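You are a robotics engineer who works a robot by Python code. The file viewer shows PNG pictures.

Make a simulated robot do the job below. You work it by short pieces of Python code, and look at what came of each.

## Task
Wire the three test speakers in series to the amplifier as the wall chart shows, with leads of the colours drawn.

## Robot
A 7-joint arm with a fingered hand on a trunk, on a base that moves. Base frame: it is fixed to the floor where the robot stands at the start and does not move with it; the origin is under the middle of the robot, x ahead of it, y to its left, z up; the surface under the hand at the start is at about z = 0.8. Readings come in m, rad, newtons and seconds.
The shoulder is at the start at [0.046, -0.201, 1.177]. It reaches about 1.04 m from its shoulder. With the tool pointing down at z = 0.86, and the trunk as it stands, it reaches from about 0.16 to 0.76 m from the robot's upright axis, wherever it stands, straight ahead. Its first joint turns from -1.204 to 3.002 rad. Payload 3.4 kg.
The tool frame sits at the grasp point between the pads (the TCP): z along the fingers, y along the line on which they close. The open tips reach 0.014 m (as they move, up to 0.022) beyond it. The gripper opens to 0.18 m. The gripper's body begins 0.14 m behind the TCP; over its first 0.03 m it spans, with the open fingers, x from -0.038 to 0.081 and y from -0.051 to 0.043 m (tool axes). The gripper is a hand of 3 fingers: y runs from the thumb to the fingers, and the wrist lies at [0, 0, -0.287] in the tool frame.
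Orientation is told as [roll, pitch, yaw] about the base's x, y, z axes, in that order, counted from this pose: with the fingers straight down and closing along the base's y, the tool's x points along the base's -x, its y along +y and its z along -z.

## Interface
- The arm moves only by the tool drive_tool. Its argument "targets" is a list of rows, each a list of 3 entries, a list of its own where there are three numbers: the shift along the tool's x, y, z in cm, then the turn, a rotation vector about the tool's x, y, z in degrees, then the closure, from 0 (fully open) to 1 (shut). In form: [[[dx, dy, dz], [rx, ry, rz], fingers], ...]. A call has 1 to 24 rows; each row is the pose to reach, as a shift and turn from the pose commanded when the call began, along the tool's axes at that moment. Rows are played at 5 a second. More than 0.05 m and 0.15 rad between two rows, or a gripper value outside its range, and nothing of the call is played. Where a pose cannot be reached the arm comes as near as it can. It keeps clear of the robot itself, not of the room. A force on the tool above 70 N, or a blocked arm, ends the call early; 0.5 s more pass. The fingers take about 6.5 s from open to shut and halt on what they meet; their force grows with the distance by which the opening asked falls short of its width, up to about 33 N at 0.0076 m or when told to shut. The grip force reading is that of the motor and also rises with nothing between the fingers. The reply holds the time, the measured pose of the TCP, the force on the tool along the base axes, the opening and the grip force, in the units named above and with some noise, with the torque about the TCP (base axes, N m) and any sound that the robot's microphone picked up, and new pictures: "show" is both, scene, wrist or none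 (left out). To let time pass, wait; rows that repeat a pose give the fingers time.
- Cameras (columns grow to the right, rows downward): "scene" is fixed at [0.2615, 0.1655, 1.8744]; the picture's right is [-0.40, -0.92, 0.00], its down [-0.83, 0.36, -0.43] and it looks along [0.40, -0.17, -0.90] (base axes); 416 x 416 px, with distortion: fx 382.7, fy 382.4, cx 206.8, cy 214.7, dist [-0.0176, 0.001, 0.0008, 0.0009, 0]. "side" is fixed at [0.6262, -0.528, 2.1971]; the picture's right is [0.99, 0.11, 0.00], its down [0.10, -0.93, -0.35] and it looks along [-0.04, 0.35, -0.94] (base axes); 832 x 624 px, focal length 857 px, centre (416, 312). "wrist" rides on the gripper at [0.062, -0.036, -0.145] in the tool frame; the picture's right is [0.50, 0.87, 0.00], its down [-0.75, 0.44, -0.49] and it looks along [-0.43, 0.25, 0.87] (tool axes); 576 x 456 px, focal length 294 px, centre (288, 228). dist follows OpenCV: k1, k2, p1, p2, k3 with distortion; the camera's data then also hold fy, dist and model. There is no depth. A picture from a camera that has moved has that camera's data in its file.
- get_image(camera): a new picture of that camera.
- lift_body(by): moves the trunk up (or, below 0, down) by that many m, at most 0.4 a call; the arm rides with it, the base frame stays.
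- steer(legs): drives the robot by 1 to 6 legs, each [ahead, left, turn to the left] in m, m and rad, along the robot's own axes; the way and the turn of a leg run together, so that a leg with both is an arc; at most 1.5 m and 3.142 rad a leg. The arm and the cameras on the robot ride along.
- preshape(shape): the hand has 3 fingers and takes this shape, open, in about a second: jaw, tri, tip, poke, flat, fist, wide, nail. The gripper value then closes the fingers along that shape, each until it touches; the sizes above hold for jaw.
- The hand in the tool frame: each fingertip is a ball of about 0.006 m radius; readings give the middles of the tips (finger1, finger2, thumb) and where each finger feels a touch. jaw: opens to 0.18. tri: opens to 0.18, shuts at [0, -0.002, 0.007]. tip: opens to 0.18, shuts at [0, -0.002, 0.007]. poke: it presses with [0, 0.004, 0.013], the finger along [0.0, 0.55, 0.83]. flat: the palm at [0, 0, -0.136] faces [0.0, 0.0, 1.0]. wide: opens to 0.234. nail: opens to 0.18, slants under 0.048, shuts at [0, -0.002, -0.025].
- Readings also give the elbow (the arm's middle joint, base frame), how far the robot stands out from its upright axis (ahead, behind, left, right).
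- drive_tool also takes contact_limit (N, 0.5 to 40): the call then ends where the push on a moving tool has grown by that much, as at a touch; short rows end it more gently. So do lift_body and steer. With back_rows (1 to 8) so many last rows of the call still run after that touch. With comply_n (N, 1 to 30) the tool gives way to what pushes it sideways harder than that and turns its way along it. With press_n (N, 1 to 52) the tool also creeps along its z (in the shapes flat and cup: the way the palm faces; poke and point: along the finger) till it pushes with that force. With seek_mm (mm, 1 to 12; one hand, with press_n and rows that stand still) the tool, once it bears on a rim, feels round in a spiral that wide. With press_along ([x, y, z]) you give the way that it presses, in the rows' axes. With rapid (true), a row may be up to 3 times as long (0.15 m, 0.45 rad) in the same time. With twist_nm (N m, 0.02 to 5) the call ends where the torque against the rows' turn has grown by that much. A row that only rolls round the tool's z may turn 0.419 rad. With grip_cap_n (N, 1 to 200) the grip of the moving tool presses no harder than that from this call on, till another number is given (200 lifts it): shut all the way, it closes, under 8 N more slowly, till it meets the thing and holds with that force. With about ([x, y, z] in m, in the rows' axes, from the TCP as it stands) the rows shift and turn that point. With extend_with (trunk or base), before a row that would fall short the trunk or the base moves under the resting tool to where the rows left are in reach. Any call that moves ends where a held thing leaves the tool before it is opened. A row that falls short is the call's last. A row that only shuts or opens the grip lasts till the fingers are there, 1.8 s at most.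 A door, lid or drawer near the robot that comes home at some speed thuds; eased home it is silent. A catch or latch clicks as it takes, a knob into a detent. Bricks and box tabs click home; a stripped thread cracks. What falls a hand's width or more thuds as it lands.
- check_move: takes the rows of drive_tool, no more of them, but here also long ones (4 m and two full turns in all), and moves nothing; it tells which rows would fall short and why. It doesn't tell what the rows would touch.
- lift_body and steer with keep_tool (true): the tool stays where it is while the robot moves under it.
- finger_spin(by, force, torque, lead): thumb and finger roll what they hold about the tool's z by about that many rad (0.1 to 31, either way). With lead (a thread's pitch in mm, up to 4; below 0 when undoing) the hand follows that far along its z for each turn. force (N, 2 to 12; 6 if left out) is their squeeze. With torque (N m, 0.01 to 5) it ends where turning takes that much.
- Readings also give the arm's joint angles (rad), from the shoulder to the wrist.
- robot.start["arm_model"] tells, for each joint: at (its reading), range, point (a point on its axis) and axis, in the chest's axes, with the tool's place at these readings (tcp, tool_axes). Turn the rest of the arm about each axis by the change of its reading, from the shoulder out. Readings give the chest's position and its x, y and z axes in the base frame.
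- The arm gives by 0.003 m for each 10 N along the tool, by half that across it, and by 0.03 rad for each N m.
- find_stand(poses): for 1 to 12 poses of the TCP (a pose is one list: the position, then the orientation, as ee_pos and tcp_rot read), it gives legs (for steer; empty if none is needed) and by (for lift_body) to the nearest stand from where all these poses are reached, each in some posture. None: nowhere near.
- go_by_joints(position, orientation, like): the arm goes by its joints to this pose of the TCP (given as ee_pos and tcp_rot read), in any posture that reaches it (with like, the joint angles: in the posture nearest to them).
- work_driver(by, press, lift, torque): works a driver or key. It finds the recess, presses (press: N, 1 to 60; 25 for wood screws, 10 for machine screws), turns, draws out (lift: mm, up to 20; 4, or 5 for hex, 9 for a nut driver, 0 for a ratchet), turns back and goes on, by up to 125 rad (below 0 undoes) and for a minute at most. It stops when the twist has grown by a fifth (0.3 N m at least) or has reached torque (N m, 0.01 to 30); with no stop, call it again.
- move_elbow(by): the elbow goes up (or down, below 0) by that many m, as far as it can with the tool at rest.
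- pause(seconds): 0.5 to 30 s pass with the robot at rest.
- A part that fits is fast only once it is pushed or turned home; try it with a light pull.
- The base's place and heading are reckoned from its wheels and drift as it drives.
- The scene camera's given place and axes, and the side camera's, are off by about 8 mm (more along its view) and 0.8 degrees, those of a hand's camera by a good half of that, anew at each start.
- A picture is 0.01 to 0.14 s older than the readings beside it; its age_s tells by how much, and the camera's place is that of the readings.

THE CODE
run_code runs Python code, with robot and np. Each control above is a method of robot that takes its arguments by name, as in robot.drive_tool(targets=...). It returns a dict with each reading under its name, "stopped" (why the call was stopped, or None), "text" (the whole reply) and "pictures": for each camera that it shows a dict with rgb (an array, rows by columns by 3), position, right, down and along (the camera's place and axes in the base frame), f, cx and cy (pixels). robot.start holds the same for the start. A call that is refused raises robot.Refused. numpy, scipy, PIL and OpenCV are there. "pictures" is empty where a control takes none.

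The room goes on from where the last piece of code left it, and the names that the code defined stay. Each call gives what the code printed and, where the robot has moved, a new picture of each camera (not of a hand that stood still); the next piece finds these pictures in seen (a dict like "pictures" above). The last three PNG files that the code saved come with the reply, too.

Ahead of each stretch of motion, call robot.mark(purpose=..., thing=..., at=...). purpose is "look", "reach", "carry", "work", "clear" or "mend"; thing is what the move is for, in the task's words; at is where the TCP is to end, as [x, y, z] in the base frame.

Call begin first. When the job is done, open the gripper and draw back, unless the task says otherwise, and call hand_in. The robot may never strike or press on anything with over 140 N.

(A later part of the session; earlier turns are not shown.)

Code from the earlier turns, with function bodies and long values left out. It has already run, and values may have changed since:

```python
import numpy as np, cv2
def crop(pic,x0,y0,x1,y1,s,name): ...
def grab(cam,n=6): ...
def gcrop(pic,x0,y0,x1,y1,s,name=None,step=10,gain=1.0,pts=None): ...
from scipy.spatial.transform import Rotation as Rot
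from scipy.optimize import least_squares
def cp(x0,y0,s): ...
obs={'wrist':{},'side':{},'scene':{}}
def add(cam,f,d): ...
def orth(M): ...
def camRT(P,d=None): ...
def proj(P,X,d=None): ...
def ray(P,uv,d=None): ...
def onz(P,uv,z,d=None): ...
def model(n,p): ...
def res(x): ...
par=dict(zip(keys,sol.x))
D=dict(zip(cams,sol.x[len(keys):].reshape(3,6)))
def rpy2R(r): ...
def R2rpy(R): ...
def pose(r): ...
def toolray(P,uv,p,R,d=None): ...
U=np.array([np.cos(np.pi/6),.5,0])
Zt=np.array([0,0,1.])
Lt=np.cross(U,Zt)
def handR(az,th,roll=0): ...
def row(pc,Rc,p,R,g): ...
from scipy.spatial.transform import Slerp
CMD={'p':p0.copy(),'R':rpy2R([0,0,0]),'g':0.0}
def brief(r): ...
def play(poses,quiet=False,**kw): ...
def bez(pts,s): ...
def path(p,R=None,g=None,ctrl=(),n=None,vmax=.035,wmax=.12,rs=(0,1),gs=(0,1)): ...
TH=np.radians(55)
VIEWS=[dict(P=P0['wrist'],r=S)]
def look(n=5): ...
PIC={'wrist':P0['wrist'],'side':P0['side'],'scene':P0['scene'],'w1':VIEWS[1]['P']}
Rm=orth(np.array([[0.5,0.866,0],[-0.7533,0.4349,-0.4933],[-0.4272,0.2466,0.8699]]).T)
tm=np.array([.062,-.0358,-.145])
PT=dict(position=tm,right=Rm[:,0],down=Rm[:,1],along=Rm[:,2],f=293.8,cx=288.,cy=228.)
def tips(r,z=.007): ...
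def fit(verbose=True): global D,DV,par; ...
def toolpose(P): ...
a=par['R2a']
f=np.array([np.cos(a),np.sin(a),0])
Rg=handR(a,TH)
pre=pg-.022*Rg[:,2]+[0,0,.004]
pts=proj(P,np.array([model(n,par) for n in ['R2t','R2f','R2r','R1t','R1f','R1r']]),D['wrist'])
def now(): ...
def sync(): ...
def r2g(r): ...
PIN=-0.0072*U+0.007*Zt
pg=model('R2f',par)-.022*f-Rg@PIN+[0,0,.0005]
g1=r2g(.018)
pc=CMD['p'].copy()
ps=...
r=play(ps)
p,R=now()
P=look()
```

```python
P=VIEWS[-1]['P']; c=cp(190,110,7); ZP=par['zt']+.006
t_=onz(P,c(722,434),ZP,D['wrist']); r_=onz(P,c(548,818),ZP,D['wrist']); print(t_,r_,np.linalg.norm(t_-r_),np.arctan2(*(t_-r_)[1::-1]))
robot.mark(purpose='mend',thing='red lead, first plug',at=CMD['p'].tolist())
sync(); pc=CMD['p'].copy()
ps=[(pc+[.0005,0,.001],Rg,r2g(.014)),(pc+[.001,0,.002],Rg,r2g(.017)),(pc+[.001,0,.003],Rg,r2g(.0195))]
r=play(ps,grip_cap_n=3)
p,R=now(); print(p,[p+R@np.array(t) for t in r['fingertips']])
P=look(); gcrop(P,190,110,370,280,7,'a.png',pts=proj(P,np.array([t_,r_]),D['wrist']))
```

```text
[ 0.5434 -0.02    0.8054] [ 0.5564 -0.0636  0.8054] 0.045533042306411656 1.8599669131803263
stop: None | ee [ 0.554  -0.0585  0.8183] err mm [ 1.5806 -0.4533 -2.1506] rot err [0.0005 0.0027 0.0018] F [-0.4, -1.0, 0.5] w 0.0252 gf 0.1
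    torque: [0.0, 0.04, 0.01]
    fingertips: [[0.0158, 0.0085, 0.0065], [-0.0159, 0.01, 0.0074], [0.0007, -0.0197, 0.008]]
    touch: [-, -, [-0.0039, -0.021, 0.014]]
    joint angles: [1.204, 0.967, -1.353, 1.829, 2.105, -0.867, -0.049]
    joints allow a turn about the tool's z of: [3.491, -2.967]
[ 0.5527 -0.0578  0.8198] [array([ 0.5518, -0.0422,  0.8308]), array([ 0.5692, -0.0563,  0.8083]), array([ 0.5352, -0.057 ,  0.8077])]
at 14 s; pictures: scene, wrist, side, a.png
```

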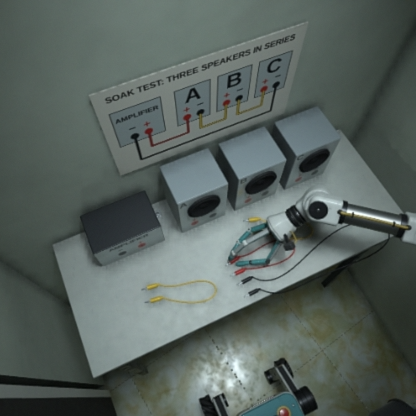

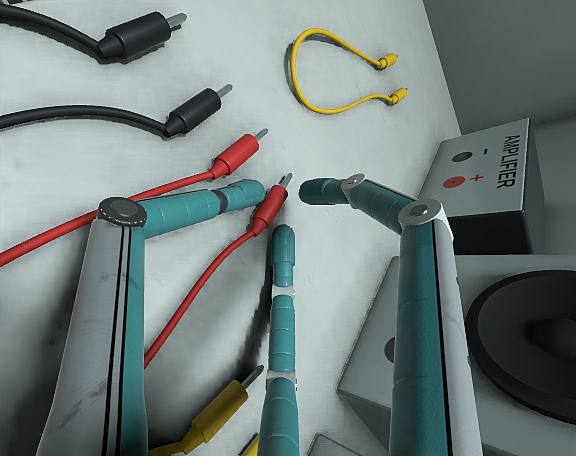

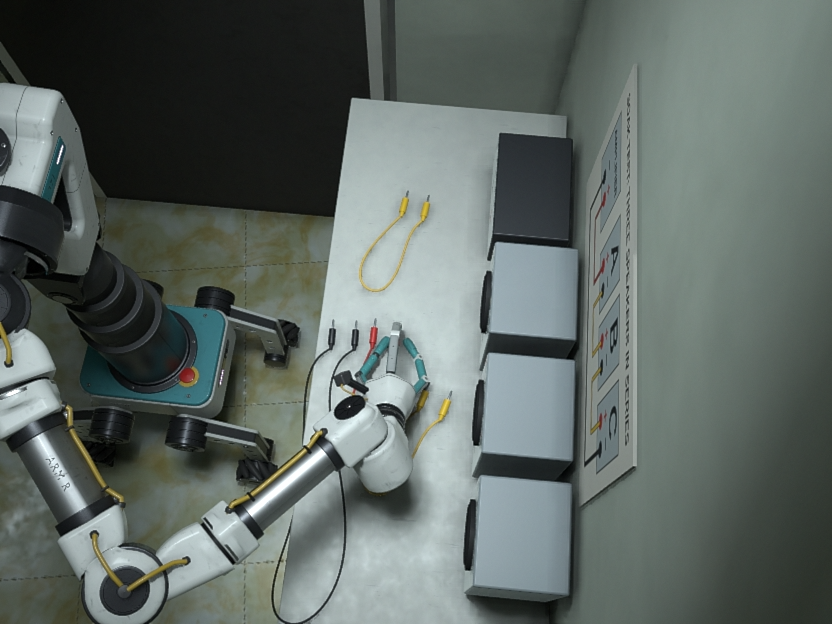

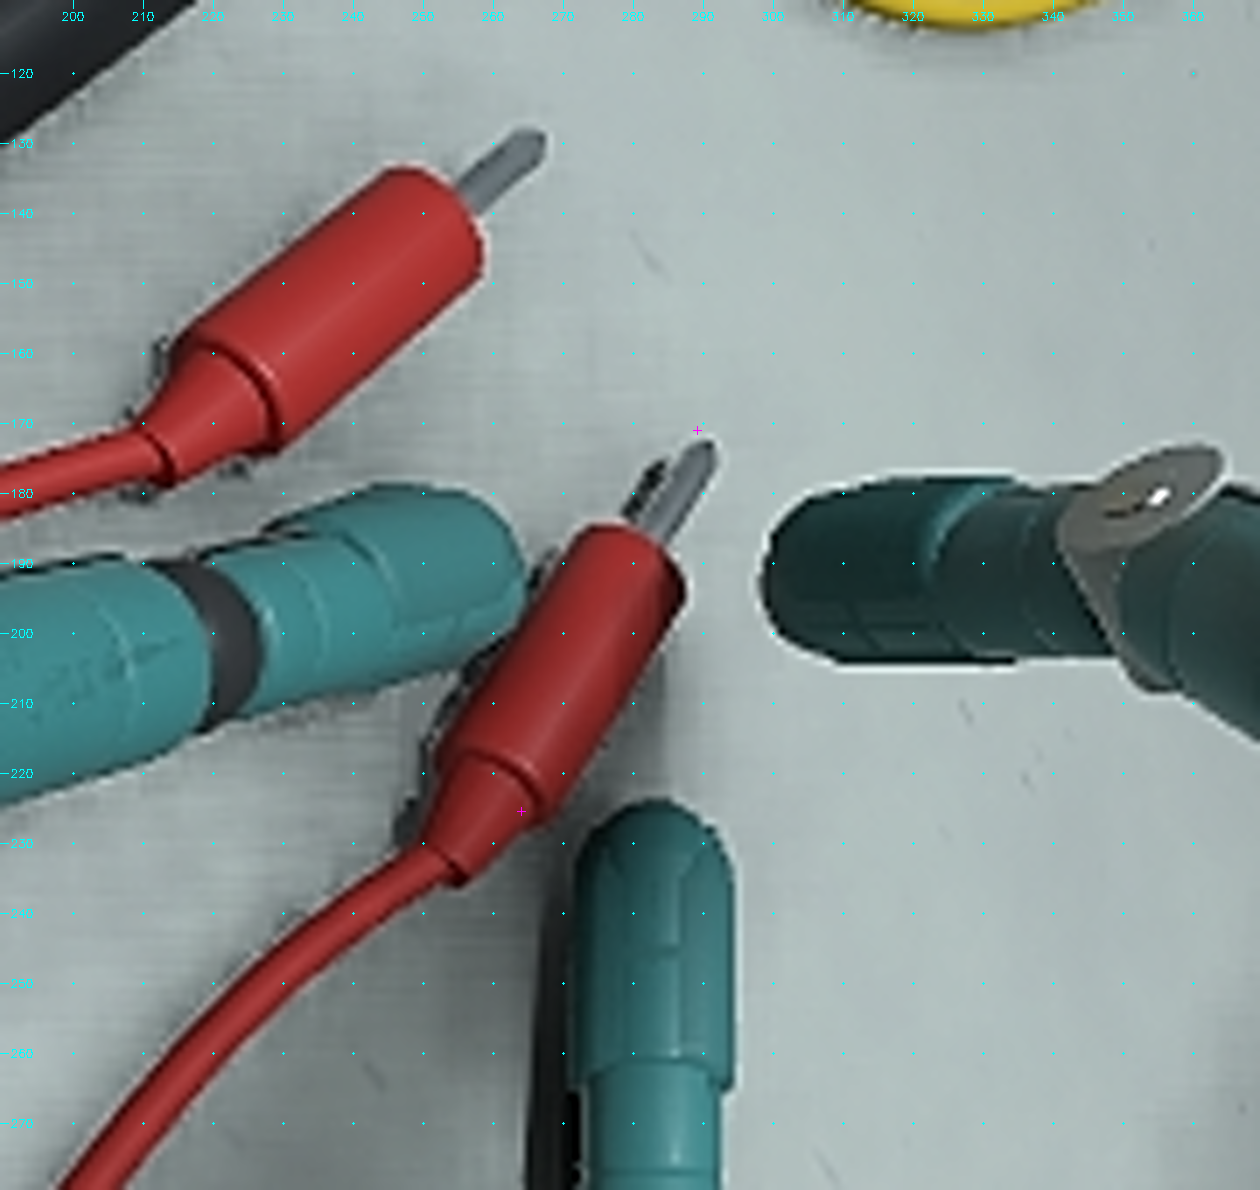

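```python
P=VIEWS[-1]['P']
t_=onz(P,c(709,439),ZP,D['wrist']); r_=onz(P,c(492,791),ZP,D['wrist']); a=np.arctan2(*(t_-r_)[1::-1]); print(t_,r_,np.linalg.norm(t_-r_),a)
f=np.array([np.cos(a),np.sin(a),0]); Rg=handR(a,TH)
def tcp_for(q,R,r): return q-R@(-.5*r*U+.007*Zt)
q=r_+.007*f; sync()
ps=[]; sl=Slerp([0,1],Rot.from_matrix([CMD['R'],Rg])); q0=CMD['p']+CMD['R']@(-.5*.0195*U+.007*Zt)
for s,rr,z in [(.33,.0195,.8082),(.67,.0185,.8080),(1,.0175,.8072),(1,.016,.8062),(1,.0145,.8056),(1,.013,.8052),(1,.013,.8052),(1,.013,.8052)]:
    qq=q0+(q-q0)*s; qq[2]=z; R=sl(s).as_matrix(); ps.append((tcp_for(qq,R,rr),R,r2g(rr)))
r=play(ps,grip_cap_n=3)
p,R=now(); print(p,[p+R@np.array(t) for t in r['fingertips']])
P=look(); gcrop(P,190,110,370,280,7,'a.png',pts=proj(P,np.array([t_,r_]),D['wrist']))
```

```text
[ 0.5449 -0.0192  0.8054] [ 0.5529 -0.065   0.8054] 0.04649722014458522 1.7453999013924673
stop: None | ee [ 0.553  -0.0601  0.8158] err mm [ 0.9352 -0.0271  1.2605] rot err [0.0042 0.0012 0.0028] F [-1.1, -1.1, 4.0] w 0.0133 gf 3.3
    mean force: [-1.38, -0.79, 3.75]
    torque: [-0.04, 0.07, -0.04]
    fingertips: [[0.0057, 0.0045, 0.0051], [-0.0103, 0.0072, 0.0068], [-0.0003, -0.0115, 0.0066]]
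    touch: [-, [-0.0087, 0.0036, 0.0068], [-0.0033, -0.0106, 0.0106]]
    joint angles: [1.203, 0.888, -1.311, 1.684, 2.176, -1.056, -0.215]
    joints allow a turn about the tool's z of: [3.665, -2.793]
[ 0.5508 -0.0595  0.8158] [array([ 0.5503, -0.0511,  0.8189]), array([ 0.5615, -0.0549,  0.8076]), array([ 0.5407, -0.0593,  0.8072])]
at 16 s; pictures: scene, wrist, side, a.png
```

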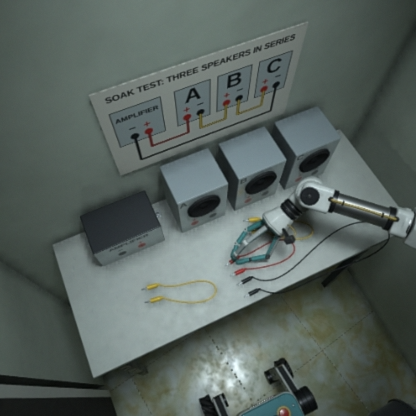

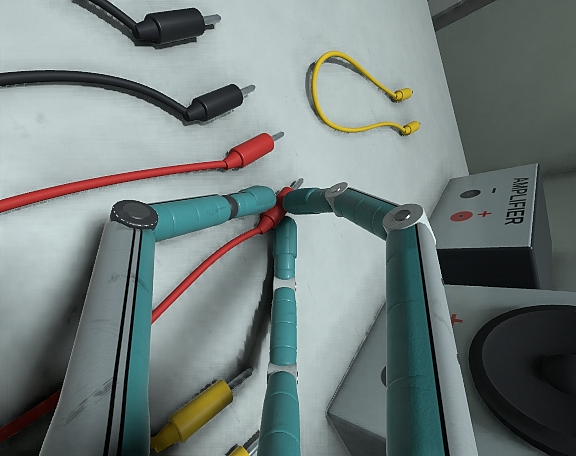

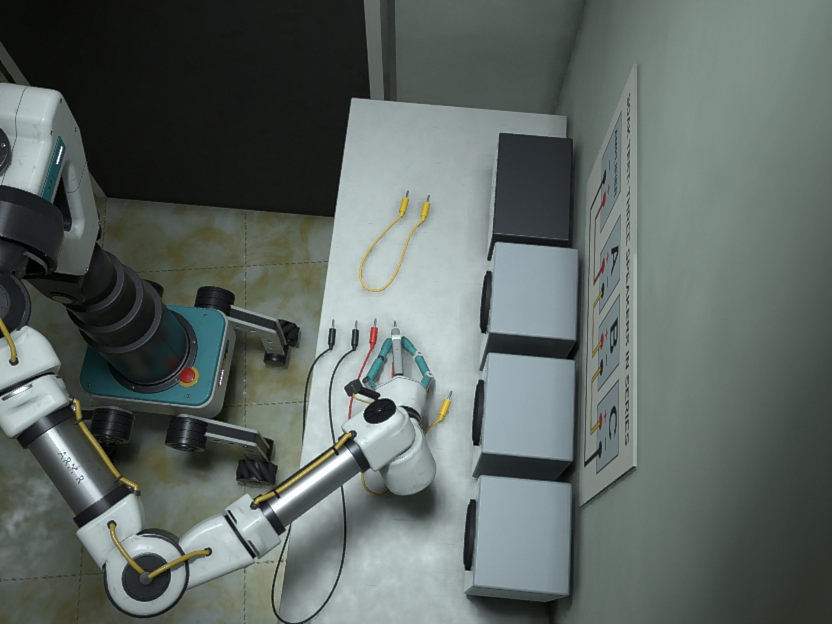

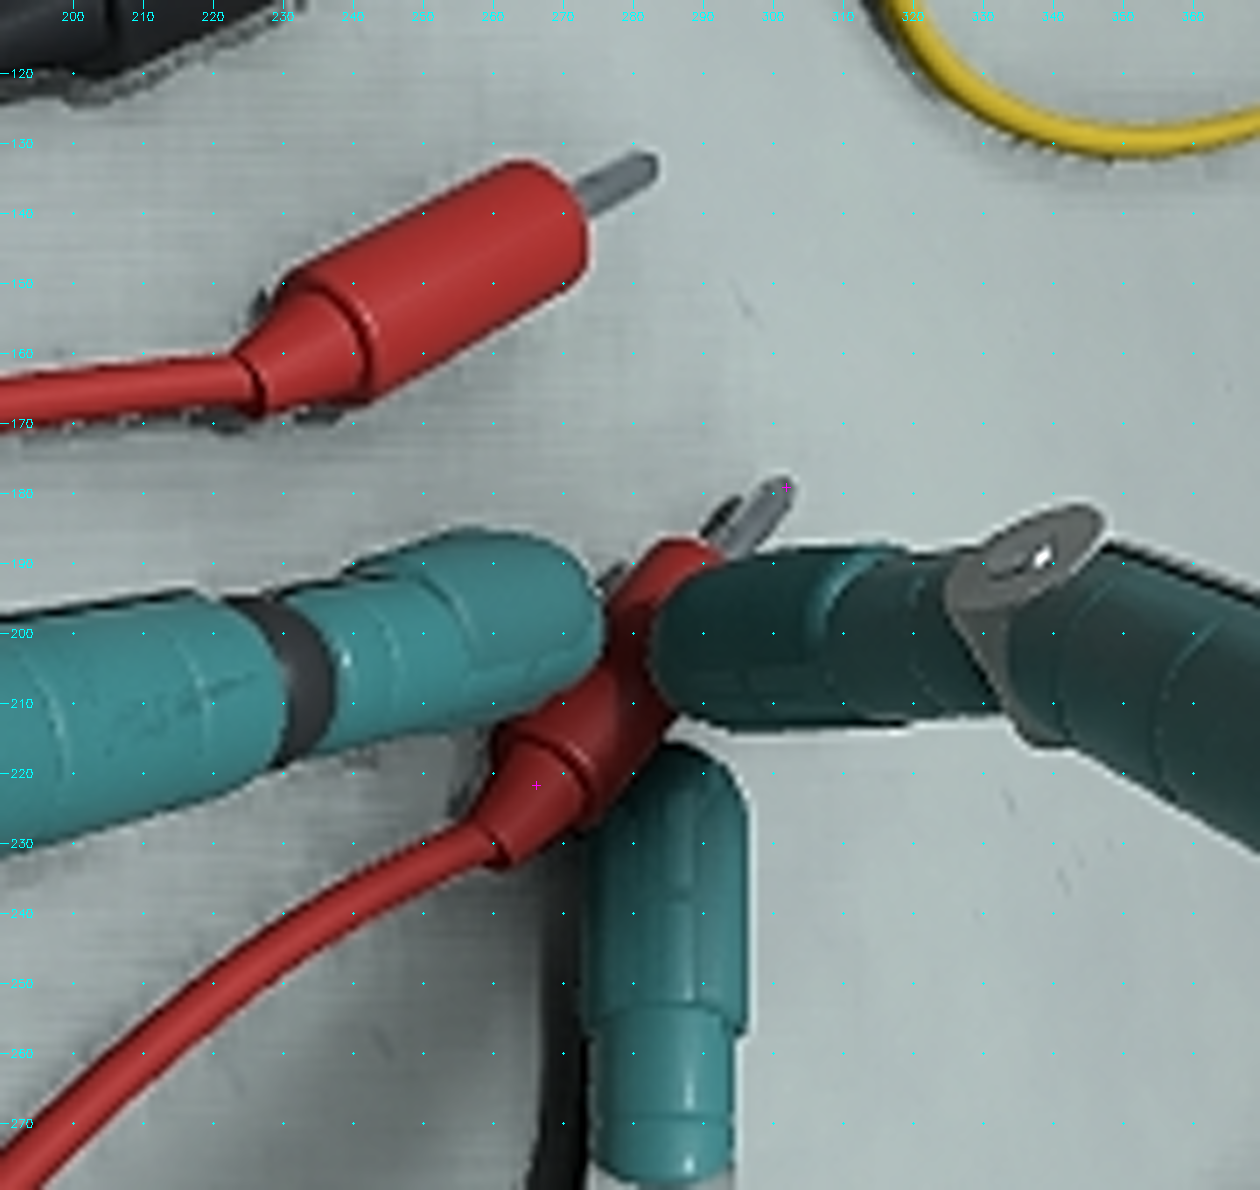

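```python
robot.mark(purpose='carry',thing='red lead, first plug, to speaker A +',at=(model('A+',par)-[.025,0,-.01]).tolist())
pc=CMD['p'].copy(); GRIPVIEW=VIEWS[-1]; 
p,R=now(); tl0=R.T@(t_-p); rl0=R.T@(r_-p)
r=play([(pc+[0,0,z],Rg,CMD['g']) for z in (.002,.005,.010,.017,.025,.032,.036)])
p,R=now(); print(p,[p+R@np.array(t) for t in r['fingertips']])
P=look(); gcrop(P,190,110,370,280,7,'a.png',pts=proj(PT,np.array([tl0,rl0]),D['wrist']))
```

```text
stop: stopped in row 7: the held thing left the tool; the commanded pose is now the measured one | ee [ 0.5524 -0.0609  0.8478] err mm [ 0.3352 -0.8271 -2.7395] rot err [0.0024 0.0024 0.0009] F [-0.5, 0.1, 0.5] w 0.0122 gf 0.0
    torque: [-0.01, -0.03, 0.01]
    fingertips: [[0.0112, 0.0059, 0.0071], [-0.0106, 0.0067, 0.0068], [0.0003, -0.0135, 0.0073]]
    joint angles: [1.237, 0.909, -1.288, 1.73, 2.178, -1.075, -0.154]
    joints allow a turn about the tool's z of: [3.491, -2.967]
    stopped in row 7: the held thing left the tool; the commanded pose is now the measured one
[ 0.5508 -0.0614  0.8471] [array([ 0.548 , -0.0486,  0.8534]), array([ 0.5613, -0.0572,  0.8384]), array([ 0.5387, -0.0613,  0.8376])]
at 17 s; pictures: scene, wrist, side, a.png
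```

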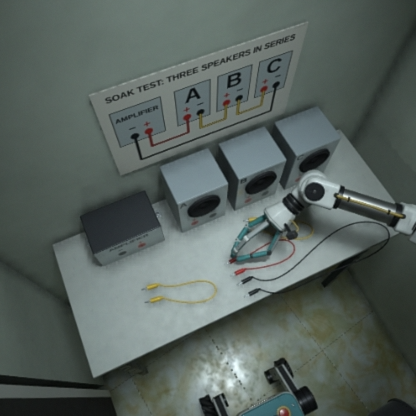

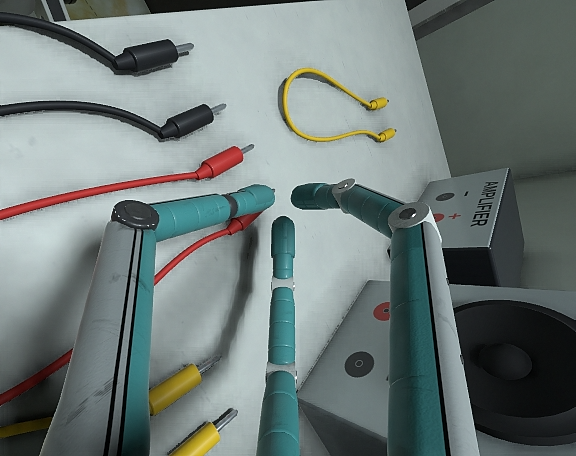

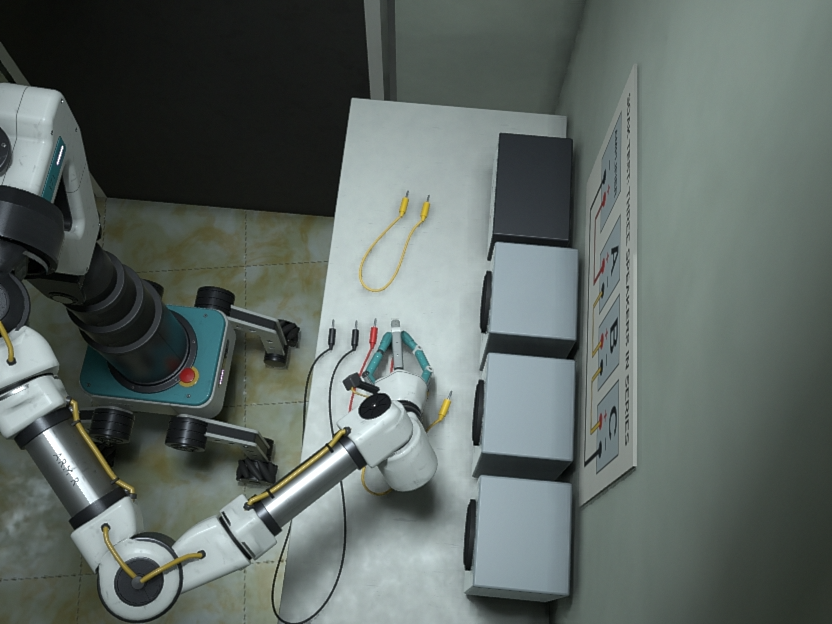

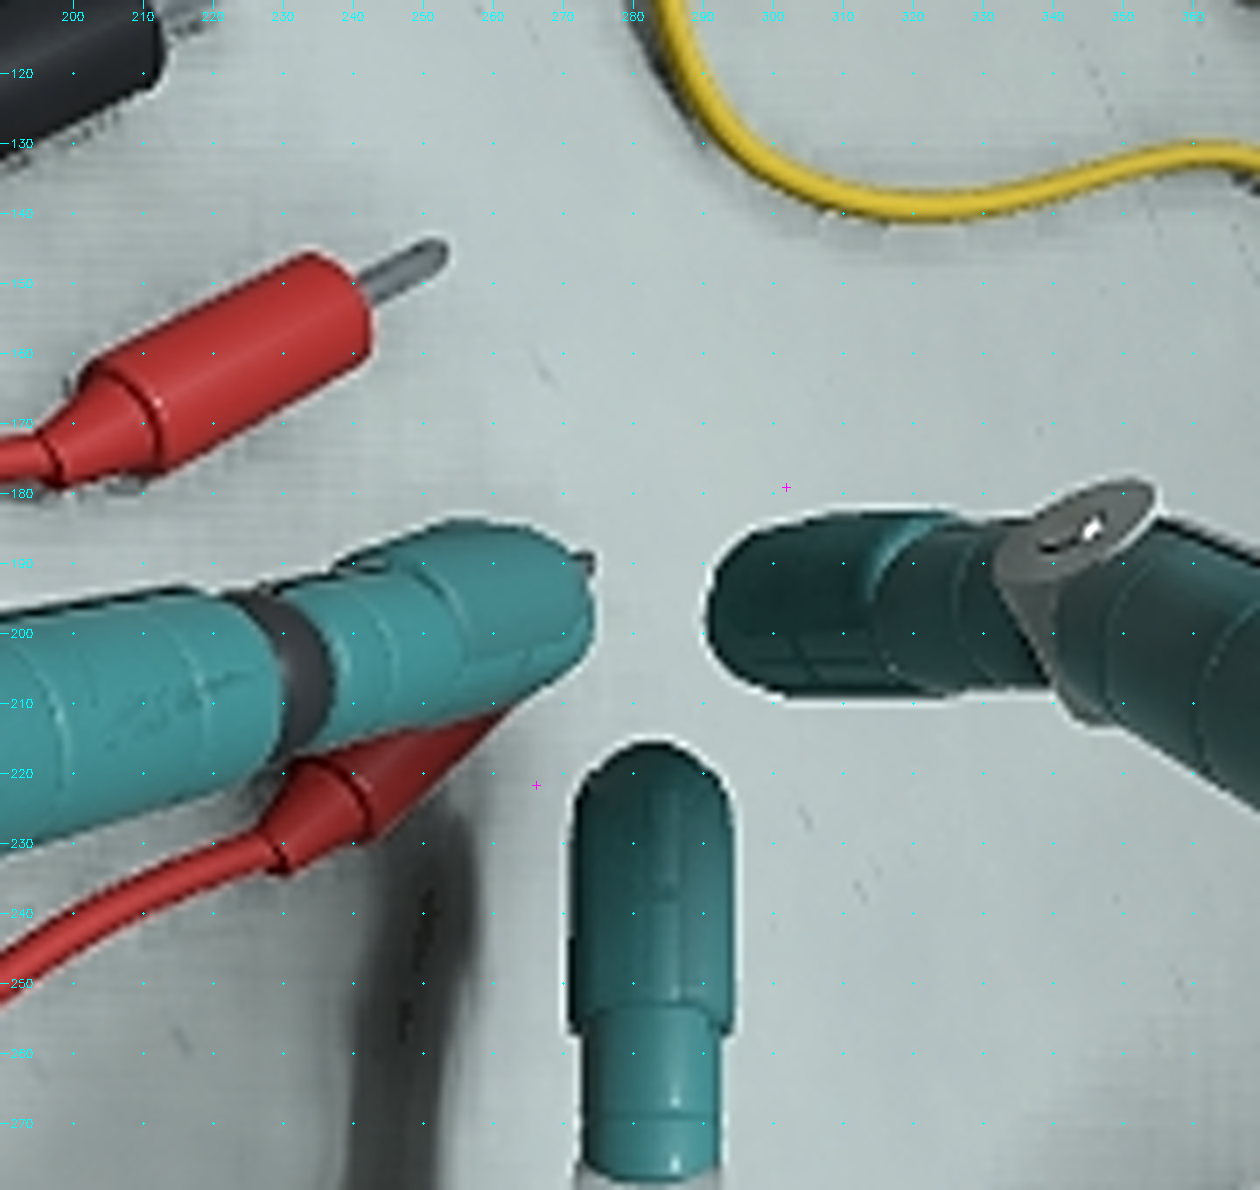

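```python
P=VIEWS[-1]['P']
t2=onz(P,c(593,555),ZP,D['wrist']); r2=onz(P,c(333,800),ZP,D['wrist']); print(t_,r_,t2,r2,np.linalg.norm(t2-r2),np.arctan2(*(t2-r2)[1::-1]))
print(onz(P,c(445,248),ZP,D['wrist']),model('R1t',par))
```

```text
[ 0.5449 -0.0192  0.8054] [ 0.5529 -0.065   0.8054] [ 0.547  -0.0201  0.8054] [ 0.552  -0.0656  0.8054] 0.04578667696108161 1.6795582340517068
[ 0.5107 -0.0203  0.8054] [ 0.5114 -0.0195  0.8054]
at 17 s; pictures: none, as the robot has not moved
```

```python
TH=np.radians(58)
t_,r_=t2+[.0004,.0005,0],r2+[.0004,.0005,0]; a=np.arctan2(*(t_-r_)[1::-1])
f=np.array([np.cos(a),np.sin(a),0]); Rg=handR(a,TH)
q=r_+.008*f; CMD['p'],CMD['R']=now()
robot.mark(purpose='mend',thing='red lead, first plug',at=tcp_for(q,Rg,.0125).tolist())
def at(q,z): return np.array([q[0],q[1],z])
ps=path(tcp_for(at(q,.8085),Rg,.018),Rg,r2g(.018),vmax=.008,gs=(0,.4))
for rr,z in [(.017,.8070),(.0155,.8060),(.014,.8052)]:
    ps.append((tcp_for(at(q,z),Rg,rr),Rg,r2g(rr)))
pe=tcp_for(at(q,.8052),Rg,.0127)
ps+=[(pe,Rg,r2g(.0122)),(pe,Rg,r2g(.0105)),(pe,Rg,r2g(.0105)),(pe,Rg,r2g(.0105))]
r=play(ps,grip_cap_n=3)
p,R=now(); print(p,[p+R@np.array(t) for t in r['fingertips']])
P=look(); gcrop(P,190,110,370,280,7,'a.png',pts=proj(P,np.array([t_,r_]),D['wrist']))
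```

```text
stop: None | ee [ 0.5533 -0.0601  0.8156] err mm [ 1.4859 -0.4281  1.3055] rot err [-0.002   0.0005 -0.0011] F [-0.4, -0.5, 2.4] w 0.0136 gf 2.9
    mean force: [-0.71, 0.37, 2.51]
    torque: [0.0, 0.02, 0.01]
    fingertips: [[0.0074, 0.0038, 0.0063], [-0.01, 0.0081, 0.0068], [-0.0006, -0.0128, 0.0061]]
    touch: [-, [-0.0088, 0.0028, 0.0077], [-0.0025, -0.0097, 0.0096]]
    joint angles: [1.15, 0.918, -1.276, 1.719, 2.185, -0.983, -0.197]
    joints allow a turn about the tool's z of: [3.665, -2.967]
[ 0.5523 -0.0582  0.8145] [array([ 0.5509, -0.0486,  0.8182]), array([ 0.5639, -0.0537,  0.807 ]), array([ 0.5414, -0.0579,  0.8054])]
at 20 s; pictures: scene, wrist, side, a.png
```

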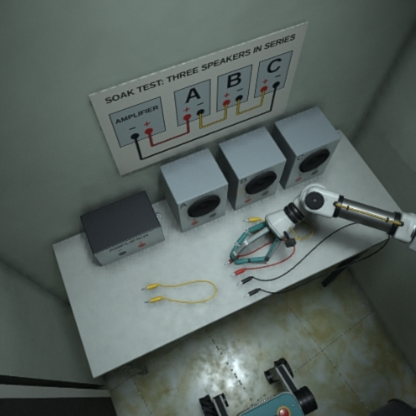

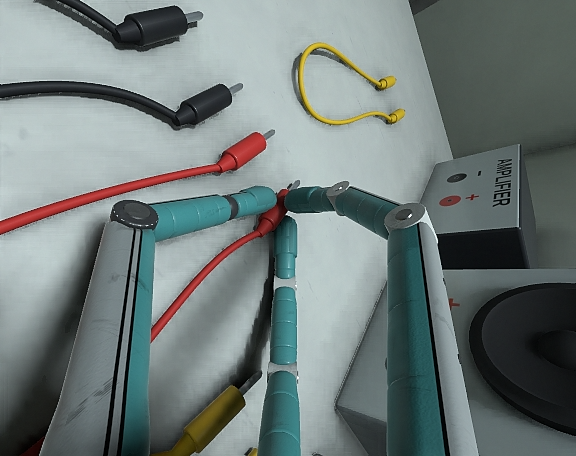

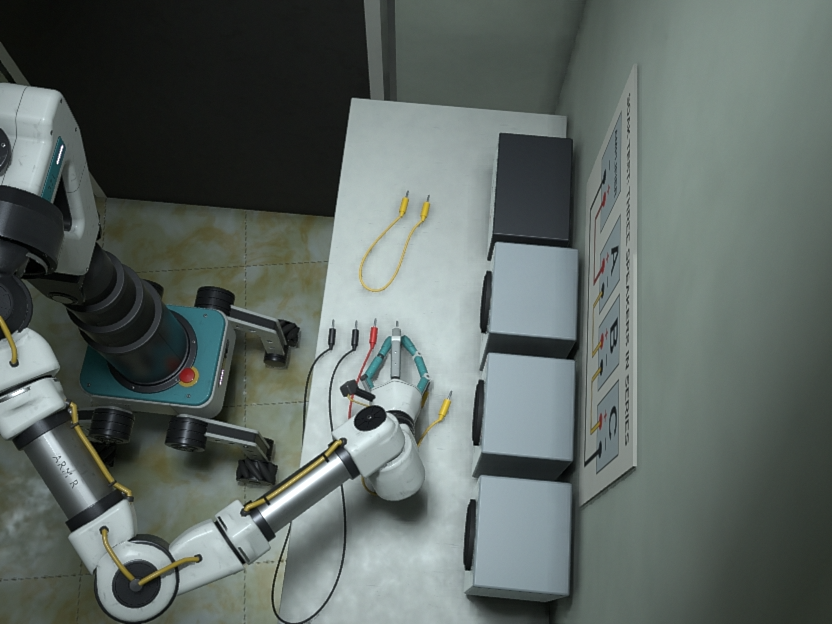

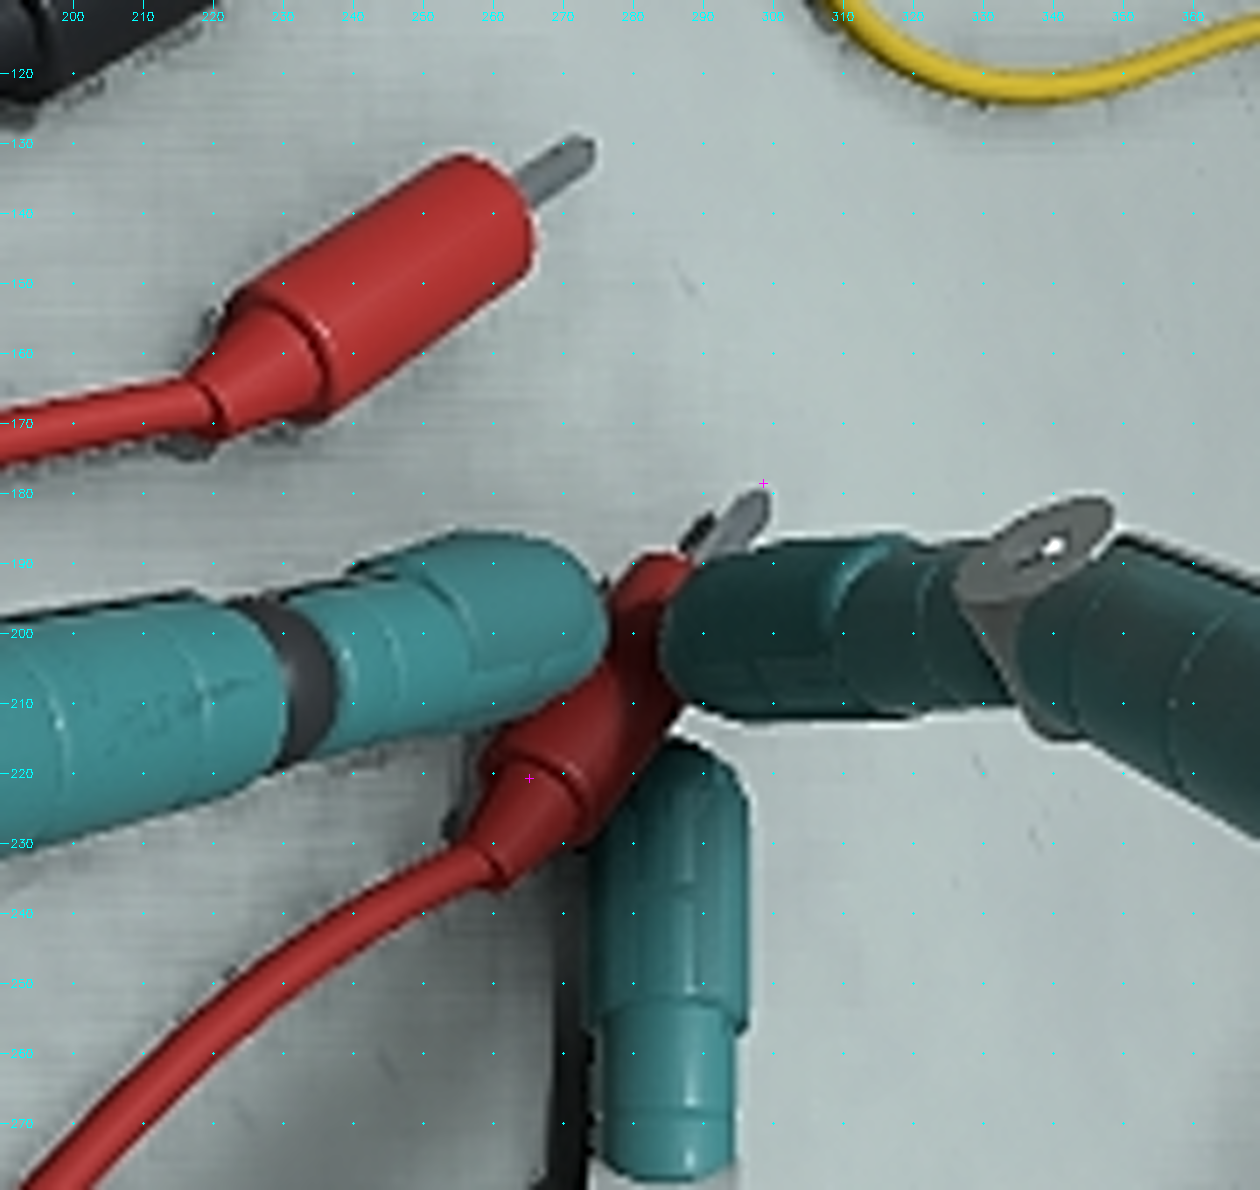

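```python
robot.mark(purpose='carry',thing='red lead, first plug, to speaker A +',at=(model('A+',par)-[.025,0,-.01]).tolist())
pc=CMD['p'].copy(); P=VIEWS[-1]['P']
t_=onz(P,c(766,490),ZP,D['wrist']); r_=onz(P,c(533,800),ZP,D['wrist'])
p,R=now(); tl0=R.T@(t_-p); rl0=R.T@(r_-p)
r=play([(pc+[0,0,z],Rg,CMD['g']) for z in (.001,.002,.004,.007,.011,.015,.018)])
p,R=now(); print(p,[p+R@np.array(t) for t in r['fingertips']])
P=look(); gcrop(P,190,110,370,280,7,'a.png',pts=proj(PT,np.array([tl0,rl0]),D['wrist']))
```

```text
stop: None | ee [ 0.5527 -0.0601  0.8328] err mm [ 0.8859 -0.4281  0.5055] rot err [-0.0032 -0.0011 -0.0031] F [0.4, -0.3, -0.3] w 0.0139 gf 3.2
    torque: [0.03, 0.03, -0.01]
    fingertips: [[0.0074, 0.0038, 0.0063], [-0.0104, 0.0071, 0.0073], [-0.0001, -0.0125, 0.0072]]
    touch: [-, [-0.0085, 0.0026, 0.0075], [-0.0031, -0.0076, 0.0068]]
    joint angles: [1.168, 0.934, -1.264, 1.745, 2.185, -0.993, -0.166]
    joints allow a turn about the tool's z of: [3.491, -2.967]
[ 0.554  -0.061   0.8333] [array([ 0.5526, -0.0513,  0.837 ]), array([ 0.5649, -0.0565,  0.8248]), array([ 0.543 , -0.0594,  0.8241])]
at 22 s; pictures: scene, wrist, side, a.png
```

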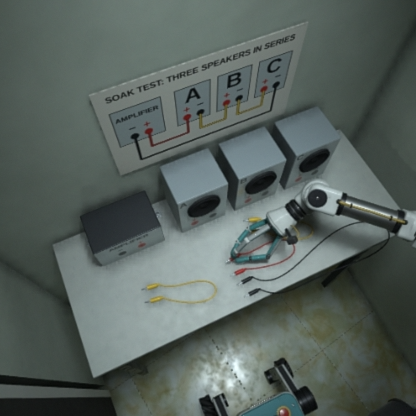

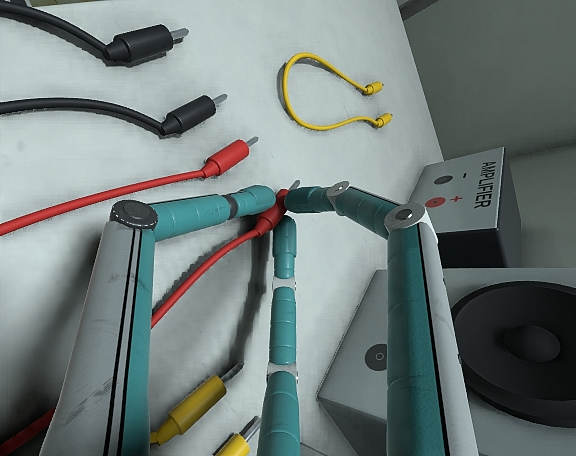

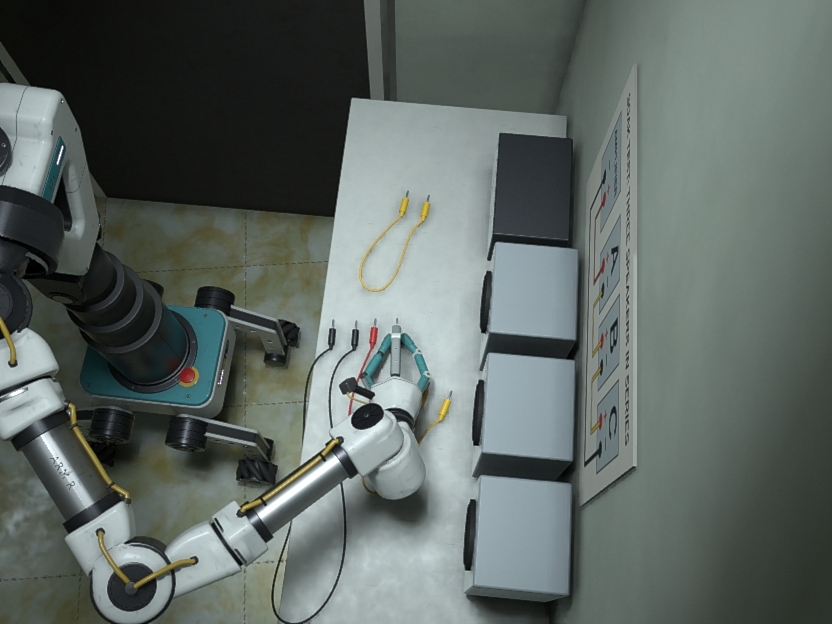

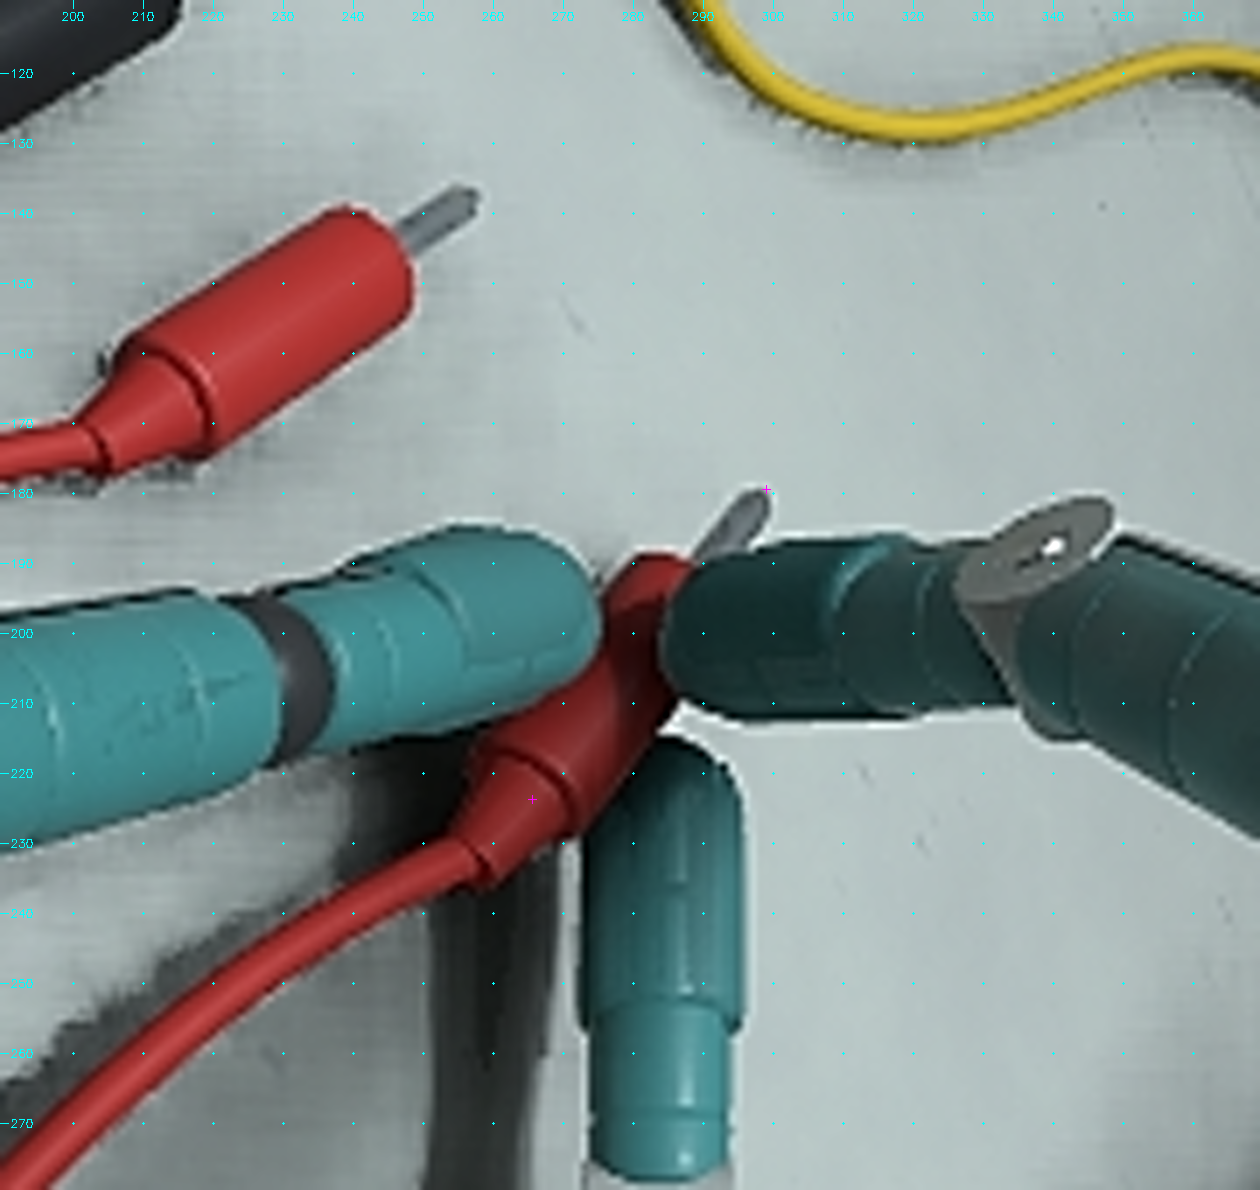

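```python
LP=0.0459
def inhand(tp,rp,lat=0.0,th=None,sig=.03):
    # plug in tool frame from tip and rear-rim pixels
    th=TH if th is None else th
    fw=U*np.cos(th)+Zt*np.sin(th); up=U*np.sin(th)-Zt*np.cos(th); o=-.0062*U+.007*Zt
    def m(x):
        d=fw+x[3]*Lt+x[4]*up; d/=np.linalg.norm(d); b=o+x[1]*Lt+x[2]*up
        return b+(LP-x[0])*d,b-x[0]*d,d
    def rs(x):
        t,r,d=m(x); return np.r_[(proj(PT,t,D['wrist'])-tp)/.4,(proj(PT,r,D['wrist'])-rp)/.5,(x[1]-lat)/.0004,x[3]/sig,x[4]/(2*sig),x[2]/.002]
    s=least_squares(rs,[.007,0,0,0,0],x_scale=[.001,.001,.001,.02,.02])
    print('in hand: from rear %.1f lat %.1f up %.1f mm, yaw %.1f pitch %.1f deg'%(*(s.x[:3]*1e3),*np.degrees(s.x[3:])),s.fun.round(1))
    return m(s.x)
inhand(c(766,490),c(533,800))
tl,rl,dl=inhand(c(766,490),c(520,796))
YAW=par['yaw']; N=np.array([np.cos(YAW),np.sin(YAW),0]); LY=np.array([-N[1],N[0],0]); UP=np.array([0,0,1.])
def alignR(dl):
    R=handR(YAW,TH); d=R@dl; ax=np.cross(d,N); return Rot.from_rotvec(ax).as_matrix()@R
Ri=alignR(dl); sk=model('A+',par)
pre=sk-.014*N-Ri@tl
ps=path(pre,Ri,ctrl=[CMD['p']+[0,.03,.03],pre-.04*N+[0,0,.005]],wmax=.11); print(len(ps))
r=play(ps)
P=look(); gcrop(P,220,110,400,280,7,'a.png',pts=np.r_[proj(PT,np.array([tl,rl]),D['wrist']),[proj(P,sk,D['wrist'])]])
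print(now()[0]-CMD['p'])
```

```text
in hand: from rear 11.3 lat -0.0 up 1.1 mm, yaw 1.2 pitch 0.5 deg [ 0.   0.2 -0.1 -0.2 -0.1  0.7  0.1  0.5]
in hand: from rear 10.8 lat 0.1 up -0.4 mm, yaw 0.7 pitch 2.1 deg [-0.   0.2  0.1 -0.1  0.2  0.4  0.6 -0.2]
21
stop: None | ee [0.644  0.0132 0.8475] err mm [0.2491 2.1885 0.7974] rot err [-0.0005 -0.0039 -0.0034] F [-0.4, -0.1, -0.5] w 0.014 gf 3.1
    torque: [0.0, 0.0, 0.0]
    fingertips: [[0.0074, 0.0038, 0.0063], [-0.009, 0.007, 0.007], [-0.0001, -0.0125, 0.0072]]
    touch: [-, [-0.0083, 0.0032, 0.0071], [-0.0022, -0.0087, 0.0067]]
    joint angles: [0.74, 0.349, -1.232, 1.995, -0.199, -1.56, 2.293]
    joints allow a turn about the tool's z of: [1.571, -6.283]
[ 0.0007  0.0007 -0.0004]
at 27 s; pictures: scene, wrist, side, a.png
```

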